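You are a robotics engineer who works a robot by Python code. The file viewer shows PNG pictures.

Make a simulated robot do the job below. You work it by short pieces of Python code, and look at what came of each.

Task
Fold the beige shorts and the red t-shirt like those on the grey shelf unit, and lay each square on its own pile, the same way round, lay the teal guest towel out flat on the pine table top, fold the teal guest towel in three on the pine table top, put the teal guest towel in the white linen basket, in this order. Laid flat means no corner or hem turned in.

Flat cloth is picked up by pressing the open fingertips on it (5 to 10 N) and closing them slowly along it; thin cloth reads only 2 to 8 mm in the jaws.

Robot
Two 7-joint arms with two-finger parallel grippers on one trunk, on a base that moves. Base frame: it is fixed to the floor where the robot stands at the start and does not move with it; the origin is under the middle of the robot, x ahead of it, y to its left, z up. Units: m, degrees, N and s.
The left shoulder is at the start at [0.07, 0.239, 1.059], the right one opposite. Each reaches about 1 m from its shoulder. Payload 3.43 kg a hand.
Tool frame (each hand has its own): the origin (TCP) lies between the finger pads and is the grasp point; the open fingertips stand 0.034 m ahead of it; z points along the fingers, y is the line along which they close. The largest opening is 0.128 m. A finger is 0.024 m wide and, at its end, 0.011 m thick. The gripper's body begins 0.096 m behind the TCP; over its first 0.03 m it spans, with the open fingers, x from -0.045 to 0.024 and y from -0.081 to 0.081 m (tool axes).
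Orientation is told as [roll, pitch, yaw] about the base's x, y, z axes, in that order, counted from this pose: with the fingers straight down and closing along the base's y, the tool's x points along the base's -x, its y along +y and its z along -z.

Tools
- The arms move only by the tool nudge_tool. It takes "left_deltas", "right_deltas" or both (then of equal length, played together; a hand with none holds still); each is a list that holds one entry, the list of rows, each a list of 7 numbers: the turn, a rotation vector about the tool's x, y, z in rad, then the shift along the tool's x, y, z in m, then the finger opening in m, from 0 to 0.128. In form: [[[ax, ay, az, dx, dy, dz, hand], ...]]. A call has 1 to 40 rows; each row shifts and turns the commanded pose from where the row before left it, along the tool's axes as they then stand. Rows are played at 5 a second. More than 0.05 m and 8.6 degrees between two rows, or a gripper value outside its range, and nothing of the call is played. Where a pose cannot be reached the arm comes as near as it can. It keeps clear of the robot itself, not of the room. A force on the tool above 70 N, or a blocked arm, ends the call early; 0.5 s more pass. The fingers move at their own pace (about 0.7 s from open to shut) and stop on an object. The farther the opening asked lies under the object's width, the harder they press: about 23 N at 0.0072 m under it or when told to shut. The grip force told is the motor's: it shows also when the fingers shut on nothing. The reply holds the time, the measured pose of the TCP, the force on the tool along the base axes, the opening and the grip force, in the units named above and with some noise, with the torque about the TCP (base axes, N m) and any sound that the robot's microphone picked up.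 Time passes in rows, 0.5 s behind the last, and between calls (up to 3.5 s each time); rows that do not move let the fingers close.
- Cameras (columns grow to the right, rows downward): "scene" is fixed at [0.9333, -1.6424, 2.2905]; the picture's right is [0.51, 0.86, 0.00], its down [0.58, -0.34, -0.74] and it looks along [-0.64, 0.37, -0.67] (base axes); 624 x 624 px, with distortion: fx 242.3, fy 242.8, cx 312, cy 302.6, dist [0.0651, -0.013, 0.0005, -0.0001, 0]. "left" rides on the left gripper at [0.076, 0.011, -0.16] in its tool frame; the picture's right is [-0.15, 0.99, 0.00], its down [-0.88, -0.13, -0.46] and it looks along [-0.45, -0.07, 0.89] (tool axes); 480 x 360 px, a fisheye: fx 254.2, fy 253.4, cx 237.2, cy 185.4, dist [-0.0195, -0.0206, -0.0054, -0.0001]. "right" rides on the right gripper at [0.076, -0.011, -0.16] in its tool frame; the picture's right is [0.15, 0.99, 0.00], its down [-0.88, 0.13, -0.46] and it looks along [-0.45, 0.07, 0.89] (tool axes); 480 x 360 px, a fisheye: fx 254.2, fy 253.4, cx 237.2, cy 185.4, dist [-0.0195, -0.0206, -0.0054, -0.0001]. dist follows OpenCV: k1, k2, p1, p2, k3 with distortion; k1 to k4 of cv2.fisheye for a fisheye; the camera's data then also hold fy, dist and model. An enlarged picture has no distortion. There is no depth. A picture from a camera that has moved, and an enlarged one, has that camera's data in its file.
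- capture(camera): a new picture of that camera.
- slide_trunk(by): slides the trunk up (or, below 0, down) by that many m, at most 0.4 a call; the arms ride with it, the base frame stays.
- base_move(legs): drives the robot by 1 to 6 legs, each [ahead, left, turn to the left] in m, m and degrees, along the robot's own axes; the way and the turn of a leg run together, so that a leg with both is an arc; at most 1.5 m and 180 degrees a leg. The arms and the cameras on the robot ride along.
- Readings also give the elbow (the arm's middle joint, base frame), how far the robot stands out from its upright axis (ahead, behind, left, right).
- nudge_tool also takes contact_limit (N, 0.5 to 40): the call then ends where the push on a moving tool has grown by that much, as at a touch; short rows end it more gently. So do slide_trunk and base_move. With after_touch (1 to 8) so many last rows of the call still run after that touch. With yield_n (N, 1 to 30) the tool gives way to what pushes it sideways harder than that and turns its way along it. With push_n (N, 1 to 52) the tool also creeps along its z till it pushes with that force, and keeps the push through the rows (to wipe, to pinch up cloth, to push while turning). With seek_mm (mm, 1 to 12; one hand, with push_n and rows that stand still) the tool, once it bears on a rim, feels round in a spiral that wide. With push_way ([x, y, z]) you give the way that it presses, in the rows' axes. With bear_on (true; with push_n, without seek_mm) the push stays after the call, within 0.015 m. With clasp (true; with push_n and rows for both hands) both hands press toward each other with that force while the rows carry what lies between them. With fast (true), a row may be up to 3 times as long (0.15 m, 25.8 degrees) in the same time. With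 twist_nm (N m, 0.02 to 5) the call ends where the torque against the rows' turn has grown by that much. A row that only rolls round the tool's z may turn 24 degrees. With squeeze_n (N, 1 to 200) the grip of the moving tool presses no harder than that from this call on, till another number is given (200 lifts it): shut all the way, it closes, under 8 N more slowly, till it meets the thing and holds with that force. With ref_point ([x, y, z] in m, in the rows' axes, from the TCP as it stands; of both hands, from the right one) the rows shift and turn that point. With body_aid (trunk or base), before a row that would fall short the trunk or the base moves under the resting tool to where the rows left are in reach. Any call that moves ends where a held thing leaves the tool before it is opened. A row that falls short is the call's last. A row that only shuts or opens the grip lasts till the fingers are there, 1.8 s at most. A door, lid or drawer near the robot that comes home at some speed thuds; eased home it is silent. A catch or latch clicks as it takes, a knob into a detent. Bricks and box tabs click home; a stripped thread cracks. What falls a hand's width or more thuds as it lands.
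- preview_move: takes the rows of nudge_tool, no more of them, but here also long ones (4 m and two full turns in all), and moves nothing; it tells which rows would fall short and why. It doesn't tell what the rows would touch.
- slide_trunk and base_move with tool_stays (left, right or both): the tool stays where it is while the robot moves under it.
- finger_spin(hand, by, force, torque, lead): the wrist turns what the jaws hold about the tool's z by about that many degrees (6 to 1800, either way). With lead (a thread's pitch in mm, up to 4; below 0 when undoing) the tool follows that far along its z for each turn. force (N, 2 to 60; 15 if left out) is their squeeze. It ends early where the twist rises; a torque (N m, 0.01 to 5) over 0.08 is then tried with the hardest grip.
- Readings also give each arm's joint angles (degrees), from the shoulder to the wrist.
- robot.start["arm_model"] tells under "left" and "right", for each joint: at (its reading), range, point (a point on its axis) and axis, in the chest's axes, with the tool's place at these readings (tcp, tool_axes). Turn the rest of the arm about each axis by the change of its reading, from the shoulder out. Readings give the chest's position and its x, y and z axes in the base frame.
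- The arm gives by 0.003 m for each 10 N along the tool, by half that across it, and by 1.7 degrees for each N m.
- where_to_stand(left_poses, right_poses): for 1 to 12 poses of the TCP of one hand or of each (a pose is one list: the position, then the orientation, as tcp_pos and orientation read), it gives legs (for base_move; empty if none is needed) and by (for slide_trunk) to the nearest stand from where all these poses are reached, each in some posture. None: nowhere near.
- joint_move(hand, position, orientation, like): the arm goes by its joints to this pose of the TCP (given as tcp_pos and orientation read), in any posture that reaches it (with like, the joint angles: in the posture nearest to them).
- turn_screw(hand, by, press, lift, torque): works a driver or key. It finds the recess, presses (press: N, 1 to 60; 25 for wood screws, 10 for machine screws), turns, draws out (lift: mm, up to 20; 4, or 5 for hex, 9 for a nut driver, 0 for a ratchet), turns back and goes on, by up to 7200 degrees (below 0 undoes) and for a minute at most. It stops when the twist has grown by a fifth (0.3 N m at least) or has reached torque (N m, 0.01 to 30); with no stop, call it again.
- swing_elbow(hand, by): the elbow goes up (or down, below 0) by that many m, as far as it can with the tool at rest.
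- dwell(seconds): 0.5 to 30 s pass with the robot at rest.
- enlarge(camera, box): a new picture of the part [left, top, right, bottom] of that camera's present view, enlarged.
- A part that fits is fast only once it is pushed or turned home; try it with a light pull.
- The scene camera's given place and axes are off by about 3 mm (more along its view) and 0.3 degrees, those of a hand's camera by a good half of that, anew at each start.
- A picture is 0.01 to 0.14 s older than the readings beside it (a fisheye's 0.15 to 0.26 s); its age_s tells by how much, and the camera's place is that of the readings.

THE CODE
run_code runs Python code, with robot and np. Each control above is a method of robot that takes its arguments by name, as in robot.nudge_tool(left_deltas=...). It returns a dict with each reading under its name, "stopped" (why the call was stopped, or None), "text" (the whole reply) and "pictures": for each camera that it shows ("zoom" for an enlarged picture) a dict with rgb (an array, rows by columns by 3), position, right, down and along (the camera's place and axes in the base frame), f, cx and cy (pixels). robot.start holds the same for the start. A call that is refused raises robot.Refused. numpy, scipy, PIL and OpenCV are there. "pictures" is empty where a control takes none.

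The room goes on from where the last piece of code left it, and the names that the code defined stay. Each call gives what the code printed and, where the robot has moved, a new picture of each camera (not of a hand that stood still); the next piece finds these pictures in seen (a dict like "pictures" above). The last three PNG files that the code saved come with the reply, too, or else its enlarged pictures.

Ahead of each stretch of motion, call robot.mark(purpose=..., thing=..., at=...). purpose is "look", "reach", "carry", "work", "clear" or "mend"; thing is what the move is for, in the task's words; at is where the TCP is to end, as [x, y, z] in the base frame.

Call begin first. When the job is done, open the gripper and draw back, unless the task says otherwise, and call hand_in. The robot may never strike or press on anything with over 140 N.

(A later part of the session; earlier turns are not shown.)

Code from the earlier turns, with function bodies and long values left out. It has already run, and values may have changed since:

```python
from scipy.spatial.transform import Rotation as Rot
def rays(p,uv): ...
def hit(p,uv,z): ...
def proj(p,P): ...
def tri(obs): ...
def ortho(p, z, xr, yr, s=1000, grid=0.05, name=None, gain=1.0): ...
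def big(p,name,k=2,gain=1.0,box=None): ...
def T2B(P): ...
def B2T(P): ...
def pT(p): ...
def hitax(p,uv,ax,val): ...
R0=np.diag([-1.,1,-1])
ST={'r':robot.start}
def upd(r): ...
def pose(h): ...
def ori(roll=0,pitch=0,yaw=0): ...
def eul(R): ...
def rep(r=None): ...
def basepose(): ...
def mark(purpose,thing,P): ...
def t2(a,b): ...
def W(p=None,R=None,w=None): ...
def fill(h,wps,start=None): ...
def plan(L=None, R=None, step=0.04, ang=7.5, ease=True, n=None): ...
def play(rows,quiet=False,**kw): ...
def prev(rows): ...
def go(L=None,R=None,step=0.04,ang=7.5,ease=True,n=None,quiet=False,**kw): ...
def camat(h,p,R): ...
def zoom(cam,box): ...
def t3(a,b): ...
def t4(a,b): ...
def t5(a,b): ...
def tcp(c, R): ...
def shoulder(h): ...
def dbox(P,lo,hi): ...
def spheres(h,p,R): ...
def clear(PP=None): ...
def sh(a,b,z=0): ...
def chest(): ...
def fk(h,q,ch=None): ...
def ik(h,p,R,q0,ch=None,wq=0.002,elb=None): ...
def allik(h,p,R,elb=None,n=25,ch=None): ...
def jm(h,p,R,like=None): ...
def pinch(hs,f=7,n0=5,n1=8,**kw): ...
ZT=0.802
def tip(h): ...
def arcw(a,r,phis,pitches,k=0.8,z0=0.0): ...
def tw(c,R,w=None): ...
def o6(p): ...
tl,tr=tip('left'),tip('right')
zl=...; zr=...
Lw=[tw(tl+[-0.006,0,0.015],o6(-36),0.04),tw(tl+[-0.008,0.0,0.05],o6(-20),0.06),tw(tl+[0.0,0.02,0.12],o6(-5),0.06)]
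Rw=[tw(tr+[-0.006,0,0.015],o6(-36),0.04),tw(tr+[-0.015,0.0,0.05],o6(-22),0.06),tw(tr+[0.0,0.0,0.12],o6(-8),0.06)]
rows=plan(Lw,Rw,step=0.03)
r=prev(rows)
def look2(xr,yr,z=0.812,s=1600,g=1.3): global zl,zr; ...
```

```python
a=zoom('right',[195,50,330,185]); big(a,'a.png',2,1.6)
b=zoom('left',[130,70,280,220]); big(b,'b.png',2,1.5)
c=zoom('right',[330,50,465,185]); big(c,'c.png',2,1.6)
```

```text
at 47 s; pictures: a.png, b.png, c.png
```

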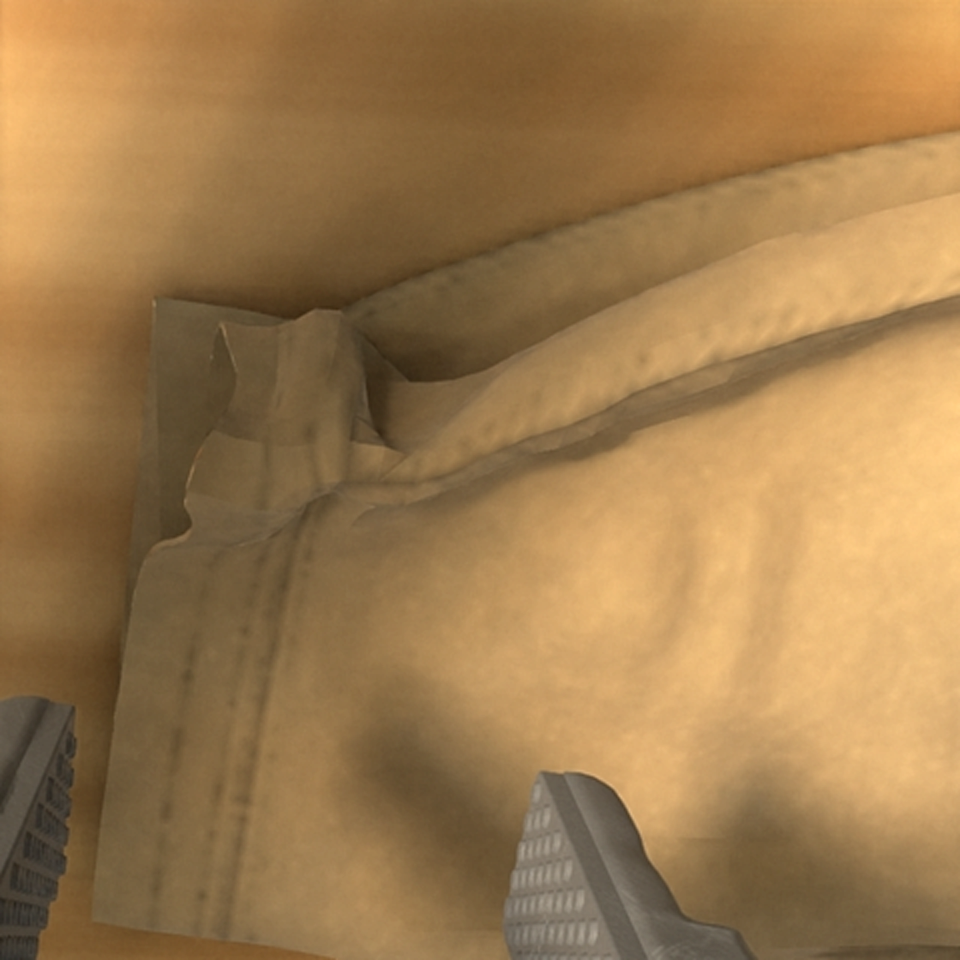

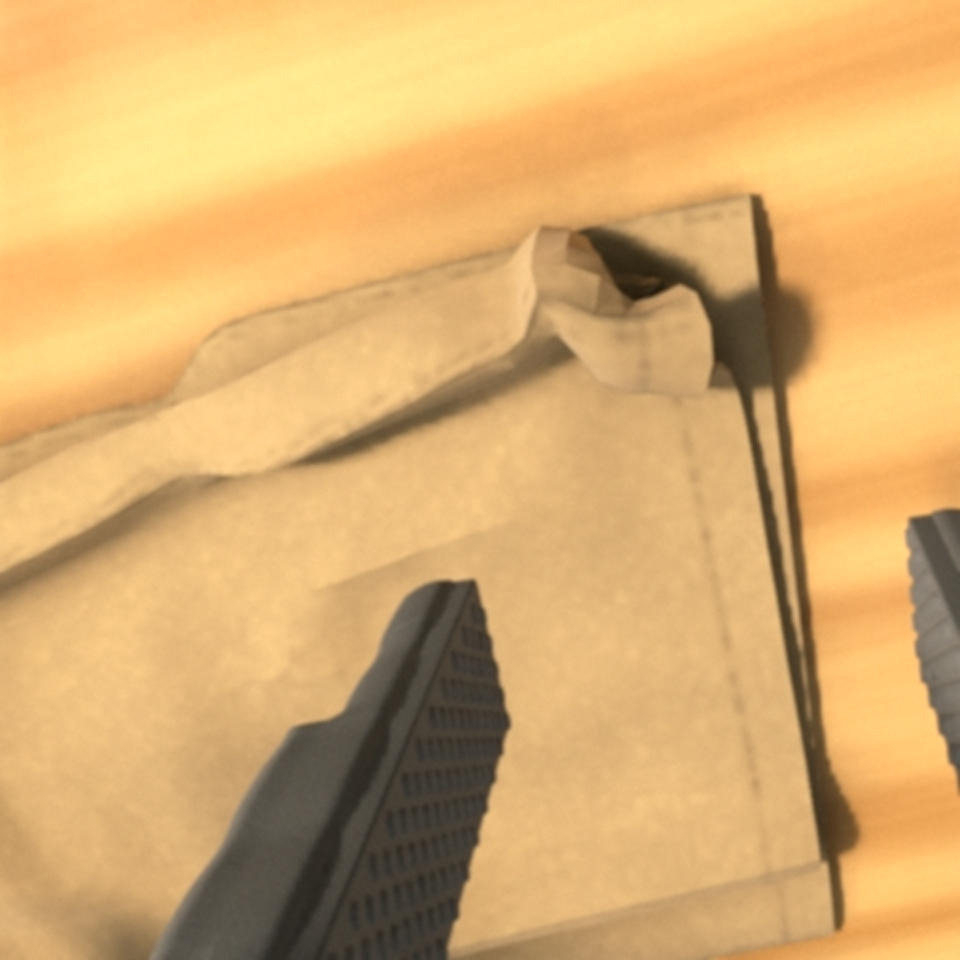

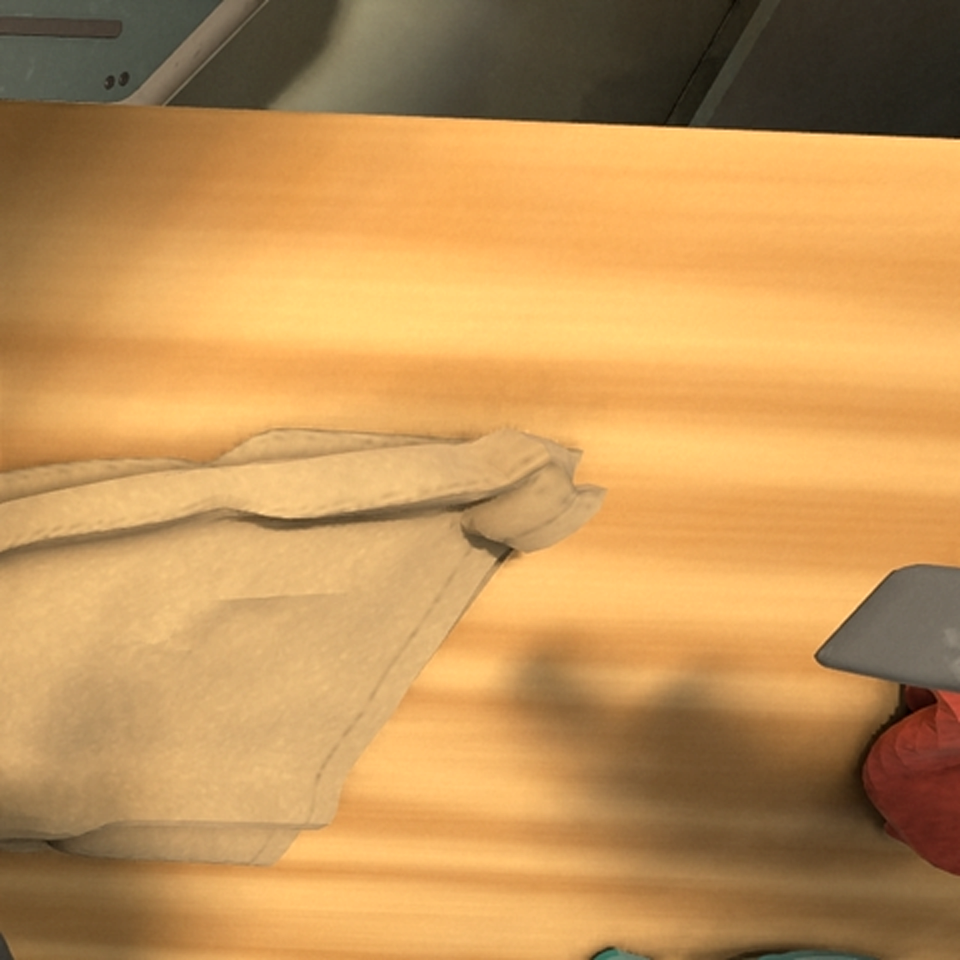

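```python
def tt(p,x,q,y,k=2): 
    X,e=tri([(p,np.array(x)/k),(q,np.array(y)/k)]); return X.round(4),e
for n,x,y in (('notch flap',(185,477),(228,510)),('top inner',(828,860),(330,825)),('low inner',(835,930),(275,863)),('mark',(318,588),(222,601)),('low outer',(752,196),(582,452)),('low notch',(178,392),(215,463)),('corner top',(708,392),(525,552))):
    print(n,tt(b,x,c,y))
```

```text
notch flap (array([ 0.5816, -0.2837,  0.8218]), [0.0002, 0.0002])
top inner (array([ 0.7308, -0.163 ,  0.8209]), [0.0005, 0.0005])
low inner (array([ 0.7659, -0.1674,  0.8082]), [0.0007, 0.0007])
mark (array([ 0.6183, -0.2672,  0.8168]), [0.0, 0.0])
low outer (array([ 0.5589, -0.1413,  0.8058]), [0.0006, 0.0006])
low notch (array([ 0.567 , -0.2845,  0.8024]), [0.0001, 0.0001])
corner top (array([ 0.5926, -0.1607,  0.8273]), [0.0003, 0.0003])
at 47 s; pictures: none, as the robot has not moved
```

```python
Rv=ori(0,8,-6.5)
Lw=[tw([0.635,-0.225,0.84],Rv,0.085),tw([0.615,-0.223,0.817],Rv),tw([0.57,-0.218,0.815],Rv),tw([0.525,-0.213,0.812],Rv),tw([0.51,-0.21,0.84],Rv),tw([0.53,-0.19,0.92],o6(0))]
Rw=[tw([0.69,-0.445,0.845],Rv,0.09),tw([0.67,-0.443,0.819],Rv),tw([0.62,-0.438,0.816],Rv),tw([0.565,-0.432,0.813],Rv),tw([0.55,-0.43,0.84],Rv),tw([0.57,-0.44,0.92],o6(0))]
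rows=plan(Lw,Rw,step=0.02); clear(); r=prev(rows)
if 'short' not in r['text']:
    mark('mend','beige shorts',Lw[3][0])
    play(rows)
    look2((0.45,0.85),(-0.6,-0.05),z=0.814)
```

```text
clear left wallshelf 0.063 back 0.333 side 0.797 table 0.118  wrist dist 0.40..0.54
 clear right wallshelf 0.015 back 0.279 side 1.068 table 0.119  wrist dist 0.40..0.56
21 rows: every row is in reach
  >> left joints allow a turn about the tool's z of: [80.0, -260.0] | right joints allow a turn about the tool's z of: [260.0, -80.0]
t 51.9 stopped: None
  left P [ 0.53  -0.19   0.954] rpy [ 0.1  0.1 -6.4] F [-0.2 -0.  -0.5] w 0.0833 gf 0.0 elb [0.56 0.1  1.37] q [111.8, 20.0, -122.1, 129.2, -88.4, 58.8, -83.5]
  right P [ 0.5699 -0.4413  0.9528] rpy [-0.1 -0.3 -6.4] F [-0.4 -0.2 -0.1] w 0.0882 gf 0.0 elb [ 0.51 -0.74  1.33] q [109.6, 37.9, -122.0, 128.2, -90.2, 65.3, -87.4]
at 52 s; pictures: scene, right, left, o1.png, o2.png
```

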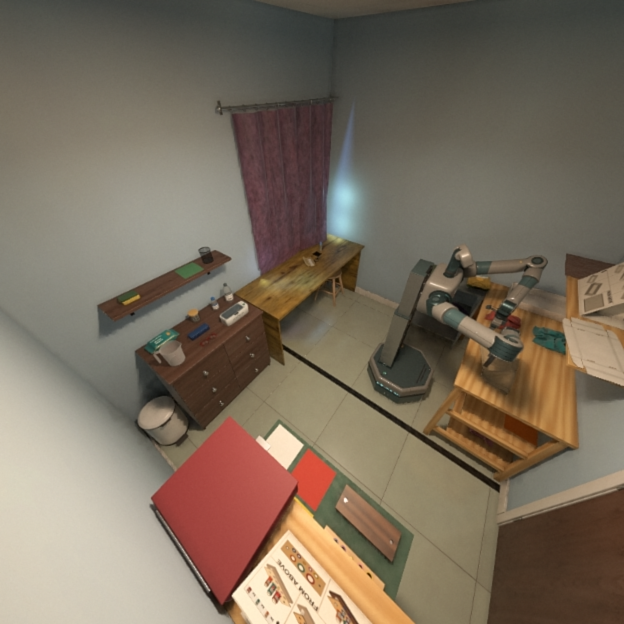

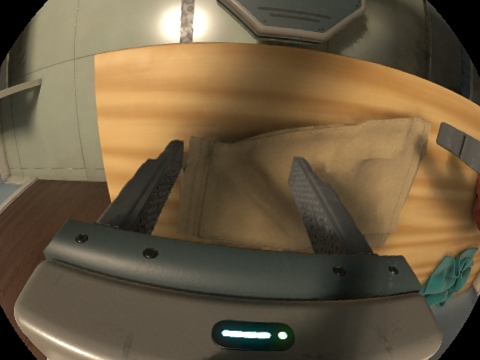

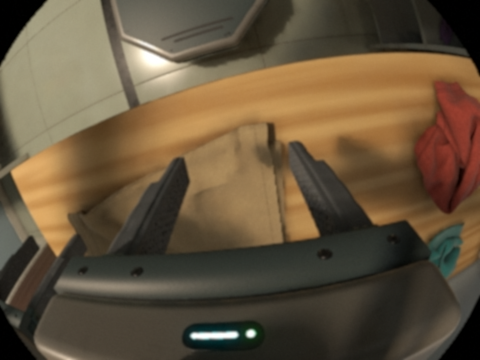

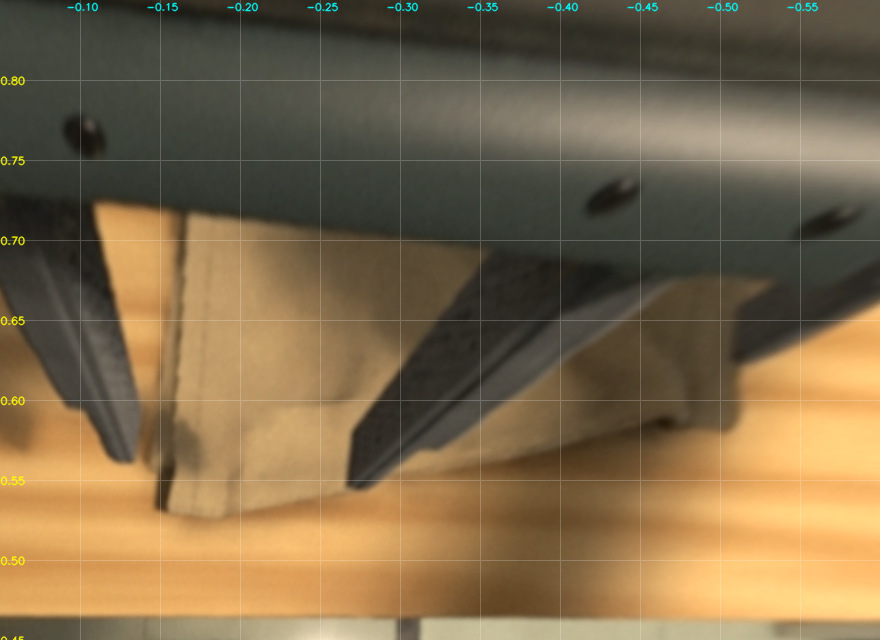

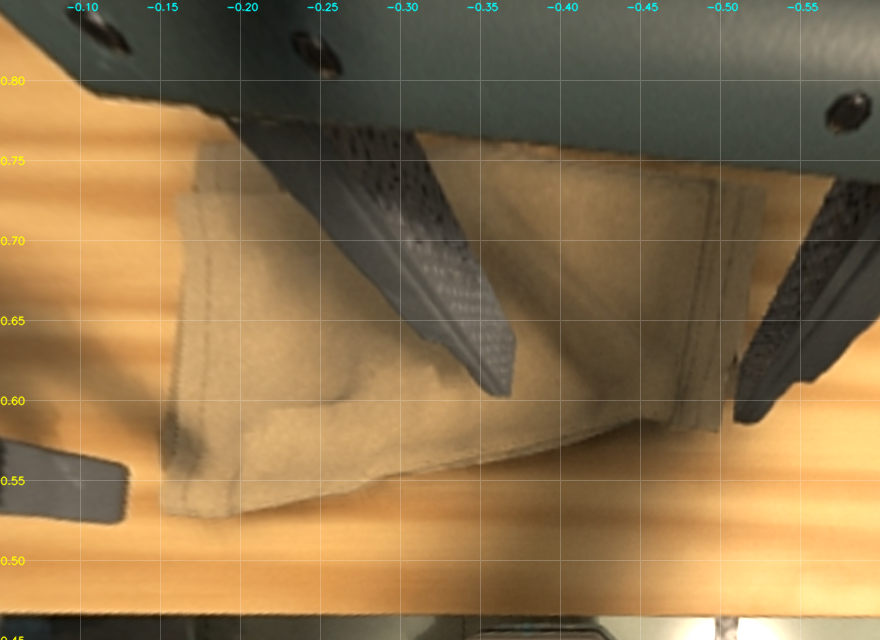

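```python
def Rz(a): return Rot.from_euler('z',a,degrees=True).as_matrix()
def Ry(a): return Rot.from_euler('y',a,degrees=True).as_matrix()
def Rx(a): return Rot.from_euler('x',a,degrees=True).as_matrix()
def O(spin=0,pitch=0,roll=0,yaw=0): return Rz(yaw)@Rx(roll)@Ry(pitch)@Rz(spin)@R0
def chestat(u,v,hd,z=None): return np.array([u,v,z or chest()[0][2]]),Rz(hd)
def tryik(h,p,R,q0,ch=None,elb=None):
    q,e,a,el=ik(h,np.array(p),R,np.array(q0,float),ch=ch,wq=0.0005,elb=elb); print('  ',h,q.round(0),'err %.3f %.1f'%(e,a),'elb',el.round(2)); return q
RLf=O(180,-38,0,-6); RRf=O(0,-12,0,-6)
cl=np.array([0.59,-0.296,ZT+0.02]); cr=np.array([0.715,-0.31,ZT+0.025])
ql=tryik('left',tcp(cl,RLf),RLf,[112,20,-122,129,-88,59,90],elb=1.25)
qr=tryik('right',tcp(cr,RRf),RRf,ST['r']['right_joint angles'],elb=1.25)
ql=tryik('left',tcp(cl+[0,0,0.27],RLf),RLf,ql,elb=1.35); qr=tryik('right',tcp(cr+[0,0,0.27],RRf),RRf,qr,elb=1.35)
ch=chestat(0,0.03,90)
for v,z,ro in ((0.46,1.08,0),(0.56,0.94,8),(0.665,0.84,16)):
    a=O(180,-38,ro); b=O(0,-12,ro)
    ql=tryik('left',tcp([-0.075,v,z],a),a,ql,ch,elb=z+0.35); qr=tryik('right',tcp([0.05,v,z],b),b,qr,ch,elb=z+0.35)
Lw=[tw([0.53,-0.20,0.92],O(60,-10,0,-6),0.075),tw([0.54,-0.24,0.90],O(120,-24,0,-6)),tw(cl+[-0.015,0.005,0.035],RLf,0.06)]
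Rw=[tw([0.62,-0.43,0.92],O(0,-4,0,-6),0.075),tw([0.68,-0.38,0.90],O(0,-8,0,-6)),tw(cr+[0,0,0.035],RRf,0.06)]
rows=plan(Lw,Rw,ang=8.3); clear(); r=prev(rows)
```

```text
left [  96.   -3. -131.  126. -142.   81.  140.] err 0.000 0.0 elb [ 0.6  -0.07  1.25]
   right [  95.   16. -119.   98. -102.   62.  -87.] err 0.000 0.0 elb [ 0.59 -0.59  1.25]
   left [ 106.   11.  -89.  133. -110.   99.  115.] err 0.000 0.0 elb [0.58 0.02 1.35]
   right [108.  21. -93.  98. -85.  89. -97.] err 0.000 0.0 elb [ 0.56 -0.63  1.35]
   left [ 132.   45. -130.  134.  -54.   30.  -29.] err 0.000 0.0 elb [-0.52  0.35  1.43]
   right [ 119.   17. -103.  120.  -65.   85.    6.] err 0.000 0.0 elb [0.33 0.47 1.43]
   left [ 103.   45. -121.  121.  -85.   29.  -24.] err 0.000 0.0 elb [-0.52  0.41  1.29]
   right [  99.   16. -106.  112.  -93.   87.    6.] err 0.000 0.0 elb [0.33 0.51 1.29]
   left [  85.   41. -112.  102.  -89.   26.  -39.] err 0.000 0.0 elb [-0.49  0.44  1.19]
   right [  86.   15. -105.   96. -113.   85.   -3.] err 0.000 0.0 elb [0.32 0.52 1.19]
 clear left wallshelf 0.172 back 0.455 side 0.822 table 0.134  wrist dist 0.34..0.40
 clear right wallshelf 0.042 back 0.295 side 0.944 table 0.170  wrist dist 0.40..0.55
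24 rows: every row is in reach
at 52 s; pictures: scene
```

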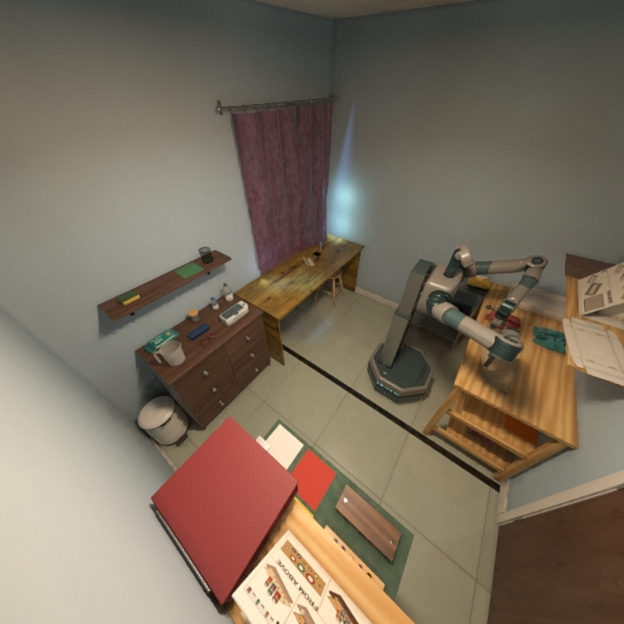

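```python
mark('reach','beige shorts',tcp(cr,RRf))
play(rows)
zs=zoom('scene',[465,320,585,420]); big(zs,'zs.png',1.5,1.2)
look2((0.45,0.85),(-0.6,-0.05),z=0.814)
```

```text
>> left joints allow a turn about the tool's z of: [150.0, -80.0] | right joints allow a turn about the tool's z of: [280.0, -80.0]
t 57.9 stopped: None
  left P [ 0.564  -0.2895  0.8906] rpy [  0.2  37.9 174.1] F [ 1.   0.  -1.3] w 0.0614 gf 0.0 elb [0.59 0.01 1.15] q [80.7, 8.1, -110.9, 131.6, -144.5, 100.1, 121.1]
  right P [ 0.7188 -0.31    0.8978] rpy [  0.1 -11.7  -6. ] F [ 1.  -0.7 -0.4] w 0.0604 gf 0.0 elb [ 0.59 -0.59  1.29] q [99.8, 16.4, -119.4, 100.6, -98.3, 62.1, -87.2]
at 58 s; pictures: scene, right, left, zs.png, o1.png, o2.png
```

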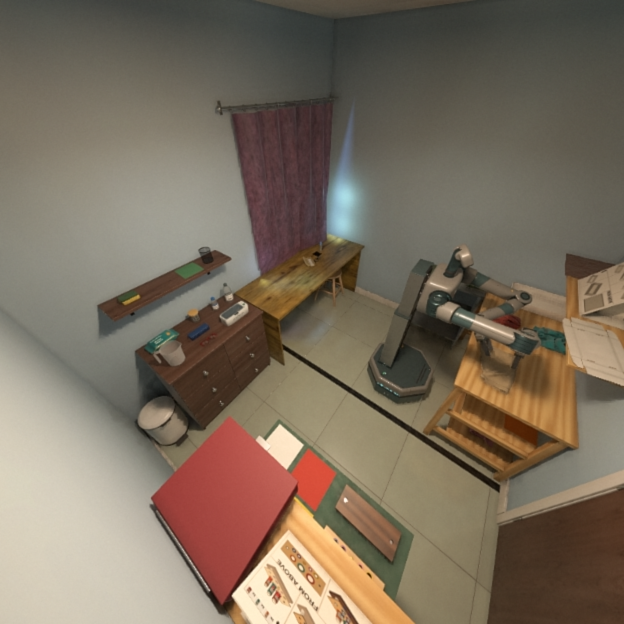

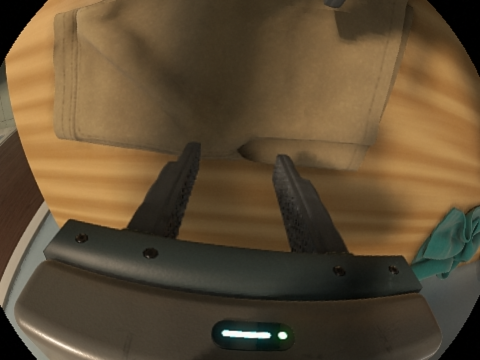

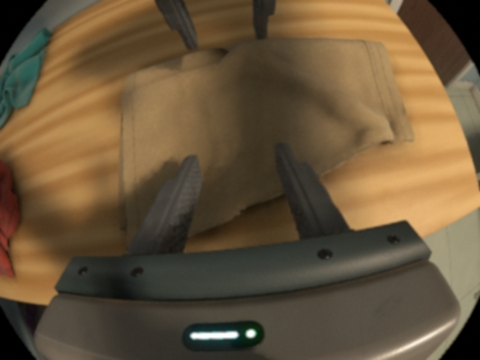

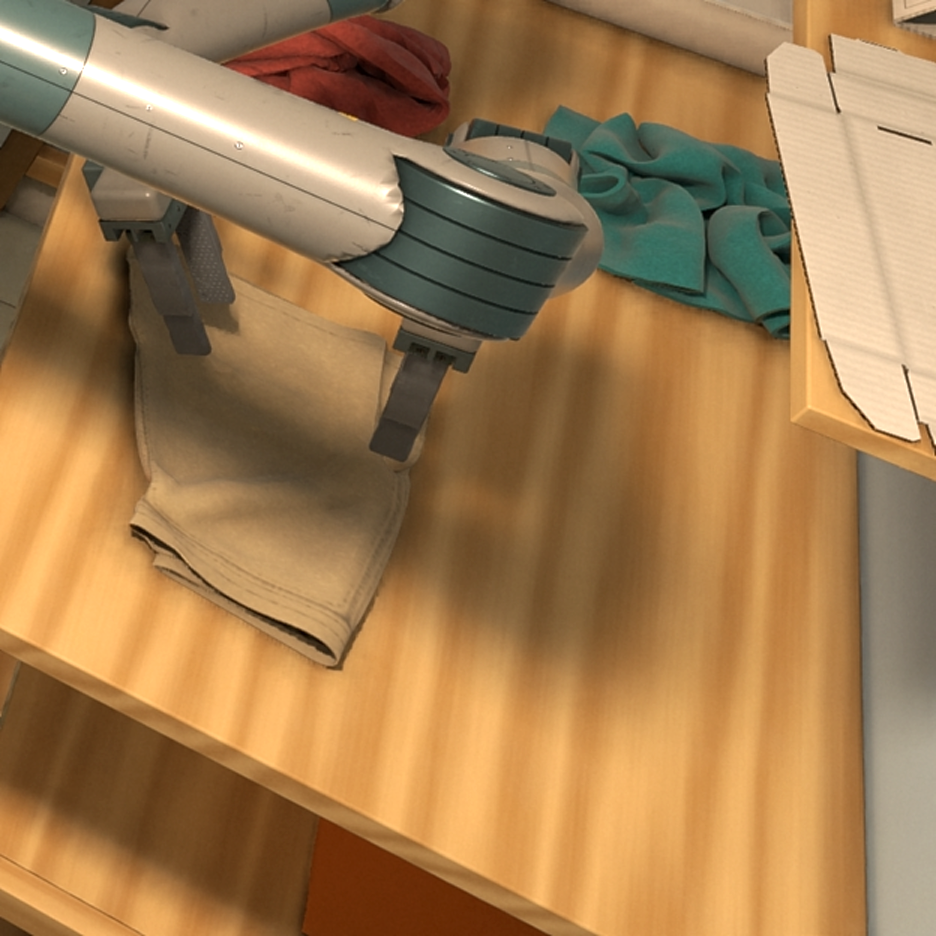

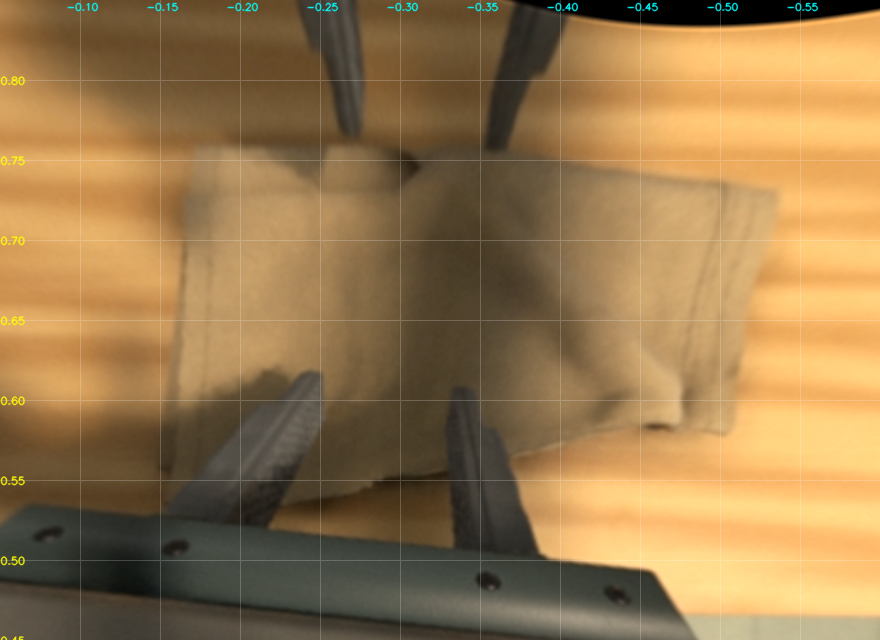

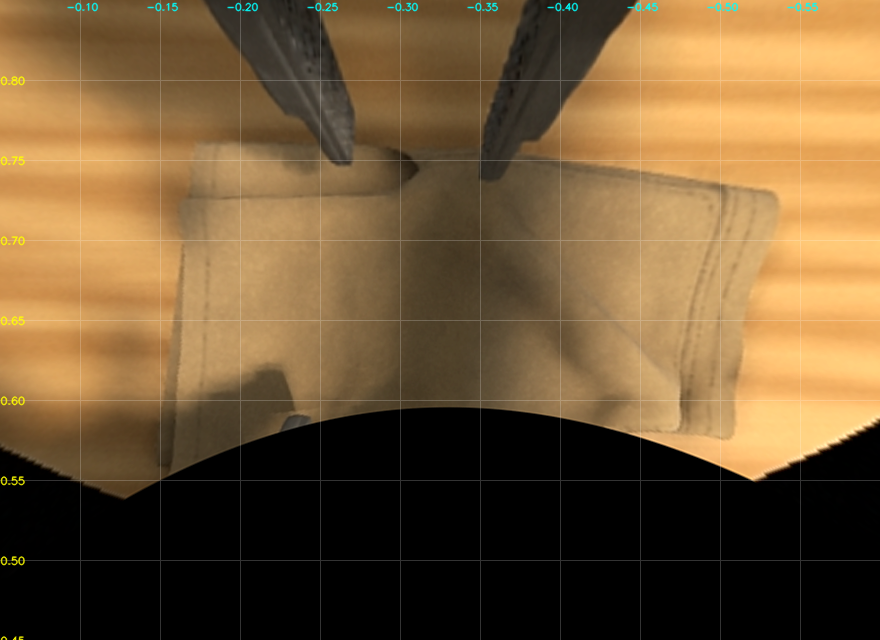

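```python
cl=np.array([0.588,-0.298,0.812]); cr=np.array([0.710,-0.312,0.812])
go([tw(cl,RLf)],[tw(cr,RRf)],step=0.02)
mark('work','beige shorts',tcp(cr,RRf))
r=pinch(['left','right'],f=9,n0=5,n1=9)
print(tip('left'),tip('right'))
zs=zoom('scene',[465,320,585,420]); big(zs,'zs.png',1.5,1.2)
```

```text
>> left joints allow a turn about the tool's z of: [330.0, -80.0] | right joints allow a turn about the tool's z of: [290.0, -90.0]
t 59.3 stopped: None
  left P [ 0.5772 -0.2971  0.8467] rpy [  0.2  37.9 174.1] F [ 0.9 -0.3 -1.2] w 0.0614 gf 0.1 elb [0.59 0.   1.12] q [77.8, 7.6, -114.5, 125.8, -149.0, 95.8, 120.1]
  right P [ 0.7144 -0.3119  0.8477] rpy [ -0.2 -12.   -6. ] F [0.7 0.1 0.3] w 0.0604 gf 0.1 elb [ 0.59 -0.59  1.26] q [96.2, 15.1, -122.5, 99.3, -103.0, 59.2, -84.4]
  >> left joints allow a turn about the tool's z of: [330.0, -80.0] | right joints allow a turn about the tool's z of: [300.0, -90.0]
t 68.9 stopped: None
  left P [ 0.583  -0.2985  0.8379] rpy [  0.3  38.7 174.4] F [ 0.5  0.2 10.3] w 0.01 gf 22.6 elb [0.58 0.01 1.12] q [76.6, 7.8, -114.8, 124.0, -151.0, 95.1, 119.3]
  right P [ 0.7201 -0.3119  0.84  ] rpy [  0.  -12.1  -6. ] F [-1.6  1.6  9.1] w 0.009 gf 11.3 elb [ 0.59 -0.59  1.25] q [95.0, 14.9, -122.5, 97.4, -103.2, 58.6, -85.7]
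[ 0.5948 -0.2999  0.8039] [ 0.7155 -0.3115  0.8042]
at 69 s; pictures: scene, right, left, zs.png
```

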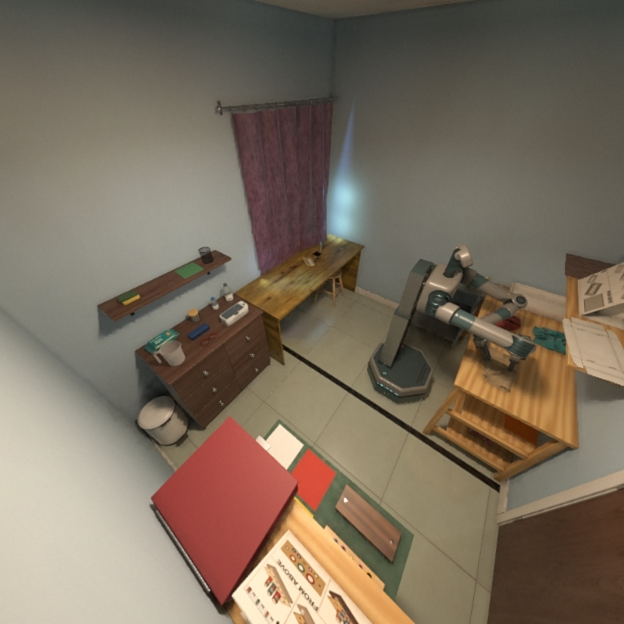

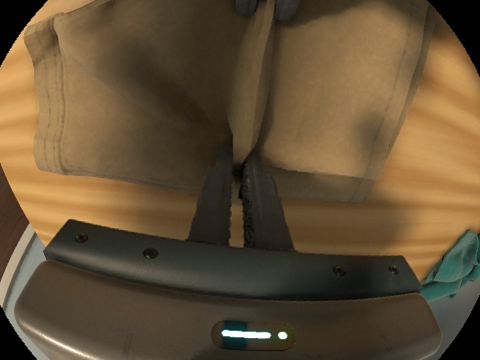

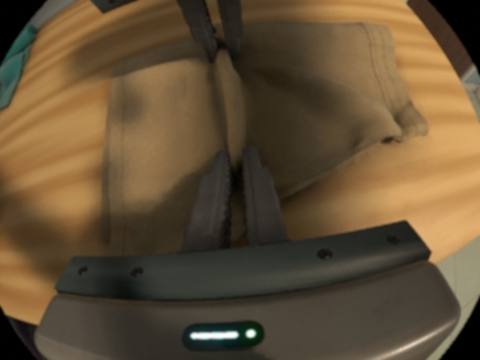

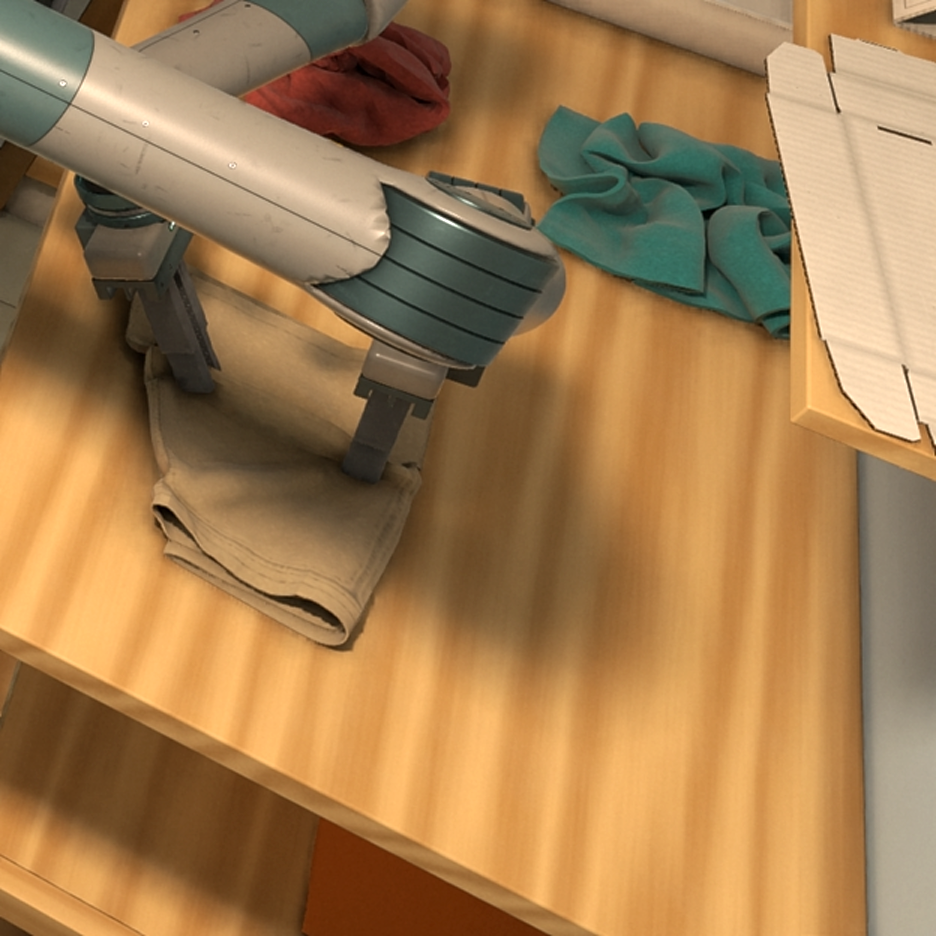

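```python
look2((0.45,0.85),(-0.6,-0.05),z=0.814,g=1.5)
a=zoom('scene',[475,355,530,400]); big(a,'a.png',1.5,1.4)
```

```text
at 74 s; pictures: o1.png, o2.png, a.png
```

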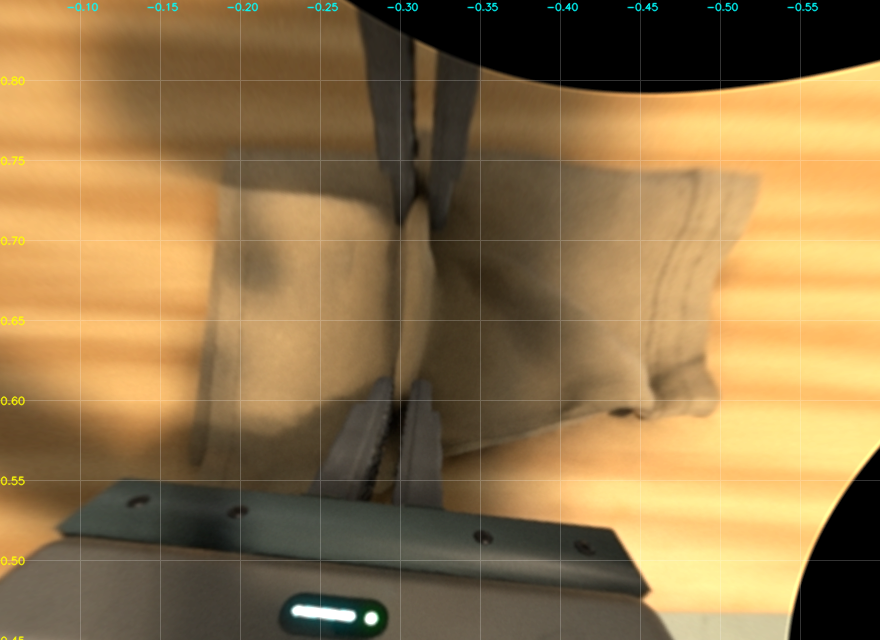

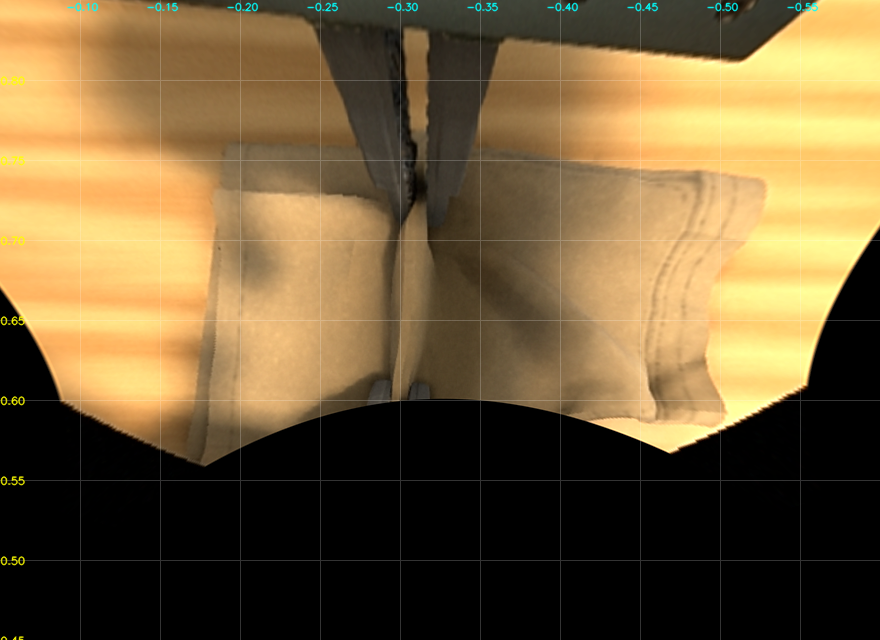

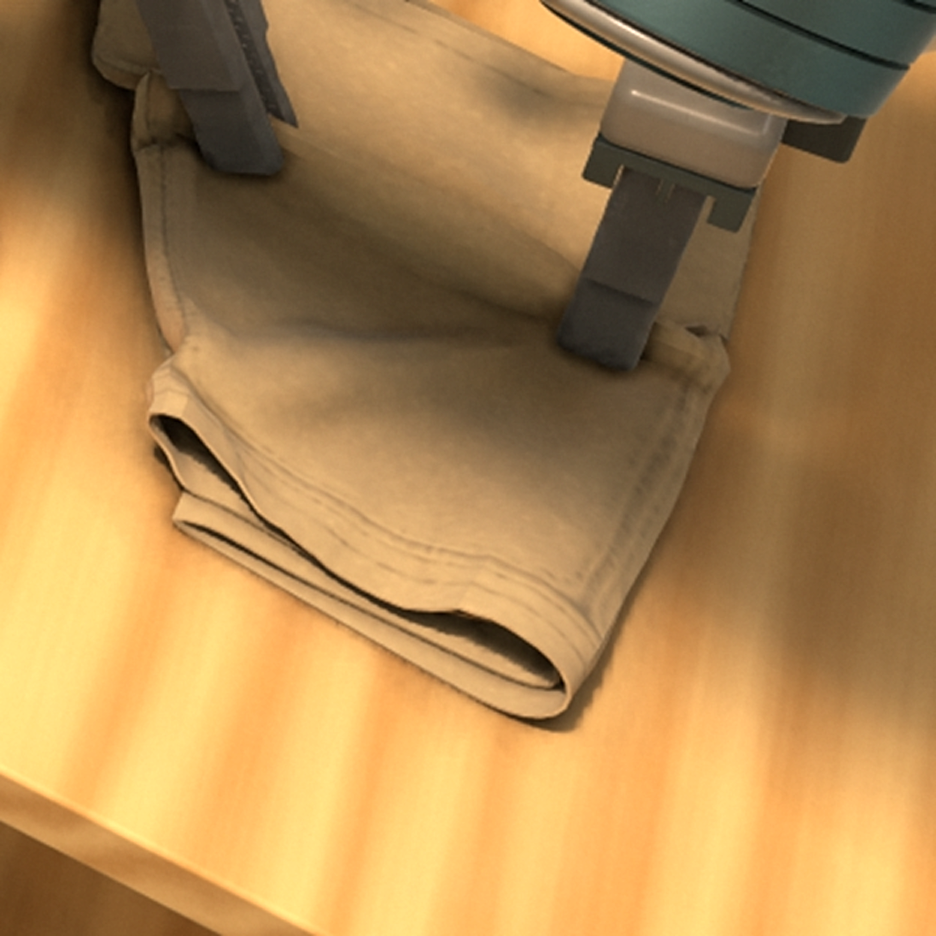

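```python
tl,tr=tip('left'),tip('right')
Lw=[tw(tl+[0,0,0.15],RLf),tw(tl+[-0.015,0,0.26],RLf)]; Rw=[tw(tr+[0,0,0.15],RRf),tw(tr+[-0.015,0,0.26],RRf)]
rows=plan(Lw,Rw,step=0.025); clear(); r=prev(rows)
if 'short' not in r['text']:
    mark('work','beige shorts',Rw[-1][0])
    play(rows)
    zs=zoom('scene',[465,310,565,410]); big(zs,'zs.png',1.5,1.2)
```

```text
clear left wallshelf 0.194 back 0.484 side 0.925 table 0.079  wrist dist 0.37..0.43
 clear right wallshelf 0.009 back 0.295 side 0.946 table 0.113  wrist dist 0.54..0.56
12 rows: every row is in reach
  >> left joints allow a turn about the tool's z of: [310.0, -60.0] | right joints allow a turn about the tool's z of: [280.0, -70.0]
t 81.0 stopped: None
  left P [ 0.5712 -0.2993  1.093 ] rpy [ -0.1  37.2 173.9] F [ 1.  -0.7 -2.4] w 0.0096 gf 22.8 elb [0.58 0.01 1.34] q [105.6, 8.5, -93.2, 133.9, -112.0, 97.2, 119.1]
  right P [ 0.7047 -0.3122  1.0955] rpy [ -0.1 -12.1  -5.9] F [ 0.6 -0.1 -2.1] w 0.0077 gf 7.9 elb [ 0.54 -0.62  1.41] q [117.1, 19.7, -110.7, 103.8, -79.8, 73.3, -94.2]
at 81 s; pictures: scene, right, left, zs.png
```

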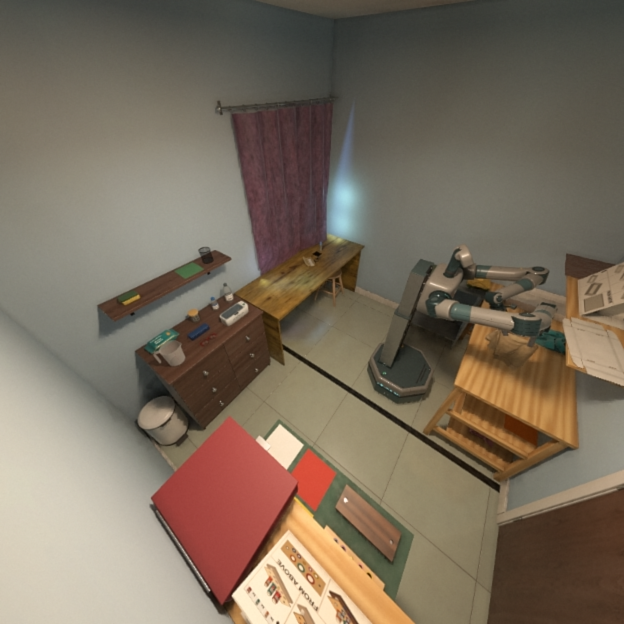

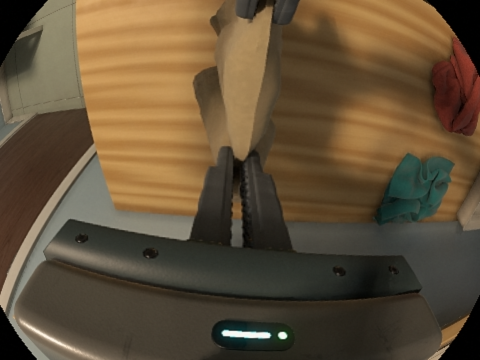

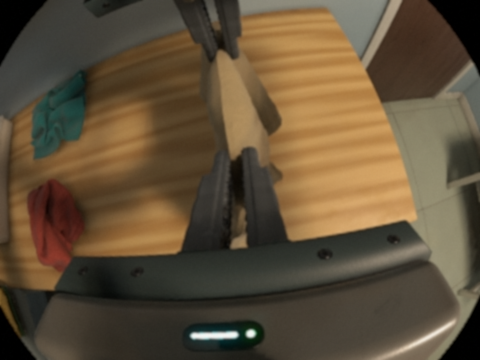

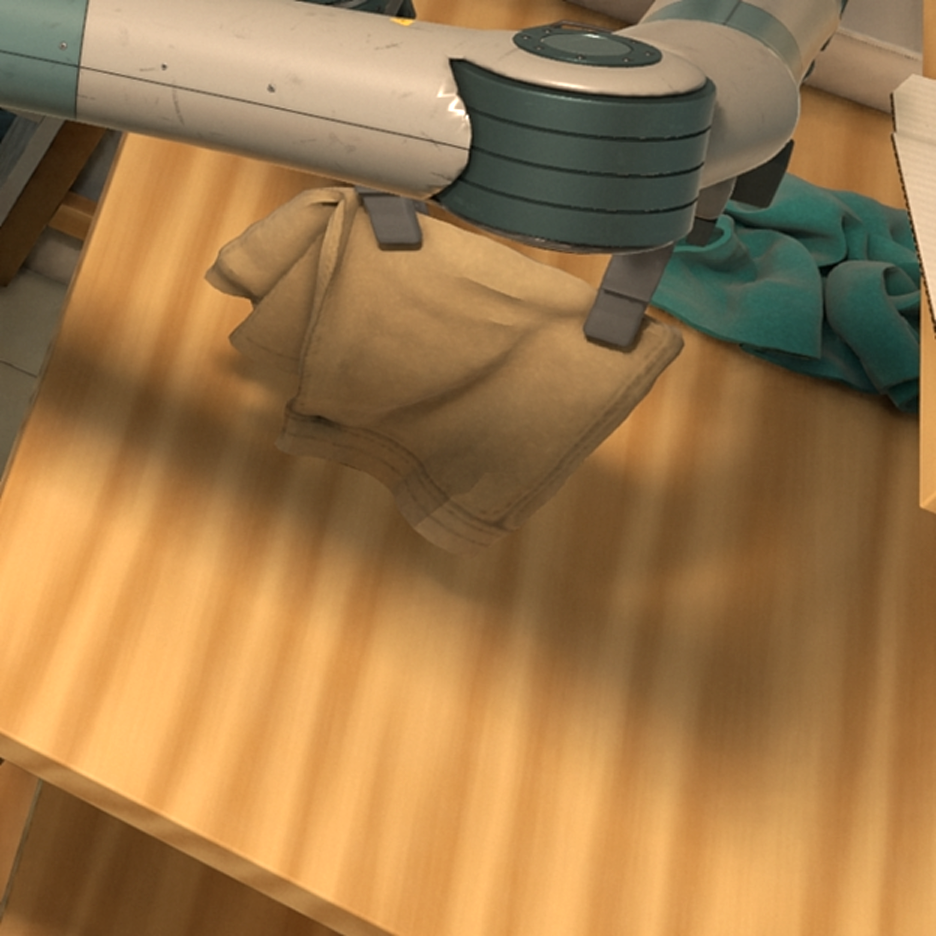

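```python
def pair(steps,c0=None):
    # steps: (centre of the two tips, rotation matrix about it)
    tl,tr=tip('left'),tip('right'); c0=(tl+tr)/2 if c0 is None else c0
    out=[]
    for h in ('left','right'):
        p,R=pose(h); out.append([W(np.array(c)+M@(p-c0),M@R) for c,M in steps])
    return out
c0=(tip('left')+tip('right'))/2; c1=np.array([0.54,-0.263,1.085])
Lw,Rw=pair([(c0+(c1-c0)*s,Rz(-84*s)) for s in (0.25,0.5,0.75,1)])
rows=plan(Lw,Rw,ang=7); clear(); r=prev(rows)
def leg(u,v,hd):
    u0,v0,h0=basepose(); d=Rz(-h0)[:2,:2]@np.array([u-u0,v-v0]); a=np.radians(hd-h0)
    if abs(a)>1e-3: d=Rz(-np.degrees(a)/2)[:2,:2]@d*(a/2)/np.sin(a/2)
    return [float(d[0]),float(d[1]),float(hd-h0)]
print(leg(0,0.03,90))
l=leg(0,0.03,90); u0,v0,h0=basepose(); p=np.array([u0,v0])
for i in range(20):
    p=p+Rz(h0+l[2]*(i+.5)/20)[:2,:2]@np.array(l[:2])/20
    if i%4==3: print(p.round(2),round(h0+l[2]*(i+1)/20))
```

```text
clear left wallshelf 0.136 back 0.426 side 0.712 table 0.336  wrist dist 0.30..0.38
 clear right wallshelf 0.021 back 0.311 side 0.917 table 0.368  wrist dist 0.45..0.53
13 rows: left hand would fall short: row 5, 6 (row 5: joint 4 at its end (1 is at the shoulder); short by 0.012 m and 7.0 degrees; another posture of the arm reaches the last pose; with body_aid the robot looks for a place from which the rows are in reach)
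[0.15459631183744107, 0.3060868220492199, 89.7]
[ 0.12 -0.2 ] 18
[ 0.12 -0.13] 36
[ 0.1  -0.06] 54
[ 0.06 -0.01] 72
[-0.    0.03] 90
at 83 s; pictures: scene
```

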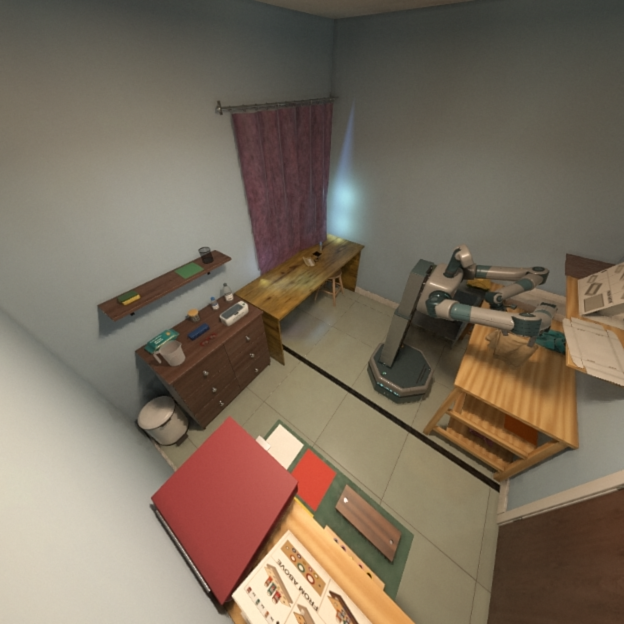

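```python
Lw,Rw=pair([([0.648,-0.32,1.065],Rz(-21)),([0.645,-0.32,1.07],Rz(-42)),([0.615,-0.295,1.08],Rz(-63)),([0.55,-0.263,1.085],Rz(-84))])
rows=plan(Lw,Rw,ang=7); clear(); r=prev(rows)
def legs(pts):
    out=[]; u0,v0,h0=basepose()
    for u,v,hd in pts:
        d=Rz(-h0)[:2,:2]@np.array([u-u0,v-v0]); a=np.radians(hd-h0)
        if abs(a)>1e-3: d=Rz(-np.degrees(a)/2)[:2,:2]@d*(a/2)/np.sin(a/2)
        out.append([float(d[0]),float(d[1]),float(hd-h0)]); u0,v0,h0=u,v,hd
    return out
def drive(pts,**kw):
    r=upd(robot.base_move(legs=legs(pts),**kw)); rep(r); print('base',np.round(basepose(),3)); return r
if 'short' not in r['text']:
    mark('carry','beige shorts',[0.05,0.46,1.12])
    r=play(rows)
    if not r['stopped']:
        drive([(0.04,-0.12,45),(-0.01,0.01,90)])
        look2((-0.25,0.25),(0.35,0.8),z=0.825,g=1.5)
        zs=zoom('scene',[400,230,500,330]); big(zs,'zs.png',1.5,1.3)
```

```text
clear left wallshelf 0.115 back 0.405 side 0.712 table 0.336  wrist dist 0.35..0.39
 clear right wallshelf 0.008 back 0.298 side 0.917 table 0.368  wrist dist 0.46..0.53
13 rows: every row is in reach
  >> left joints allow a turn about the tool's z of: [160.0, -230.0] | right joints allow a turn about the tool's z of: [210.0, -180.0]
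t 87.1 stopped: None
  left P [ 0.5493 -0.1913  1.1197] rpy [-0.4 37.3 89.6] F [1.7 1.1 0. ] w 0.0095 gf 23.0 elb [0.47 0.28 1.29] q [100.8, 49.0, -88.2, 131.2, -73.0, 55.8, -9.2]
  right P [ 0.5508 -0.3268  1.1214] rpy [ -0.1 -12.  -90. ] F [ 0.7  0.7 -2.4] w 0.0075 gf 8.4 elb [ 0.5  -0.58  1.49] q [130.6, 15.0, -115.7, 118.2, -59.1, 75.0, -3.4]
t 92.2 stopped: None
  left P [-0.0831  0.4605  1.1194] rpy [ -0.4  37.4 180. ] F [-1.3  1.5 -0.1] w 0.0095 gf 23.2 elb [-0.55  0.38  1.29] q [100.8, 49.0, -88.2, 131.2, -73.1, 55.8, -9.2]
  right P [0.0522 0.463  1.1214] rpy [ -0.1 -12.1   0.4] F [-0.3  0.5 -2.4] w 0.0072 gf 7.6 elb [0.31 0.41 1.49] q [130.6, 15.0, -115.7, 118.2, -59.1, 75.0, -3.3]
base [-0.008  0.01  90.3  ]
at 93 s; pictures: scene, right, left, o1.png, o2.png, zs.png
```

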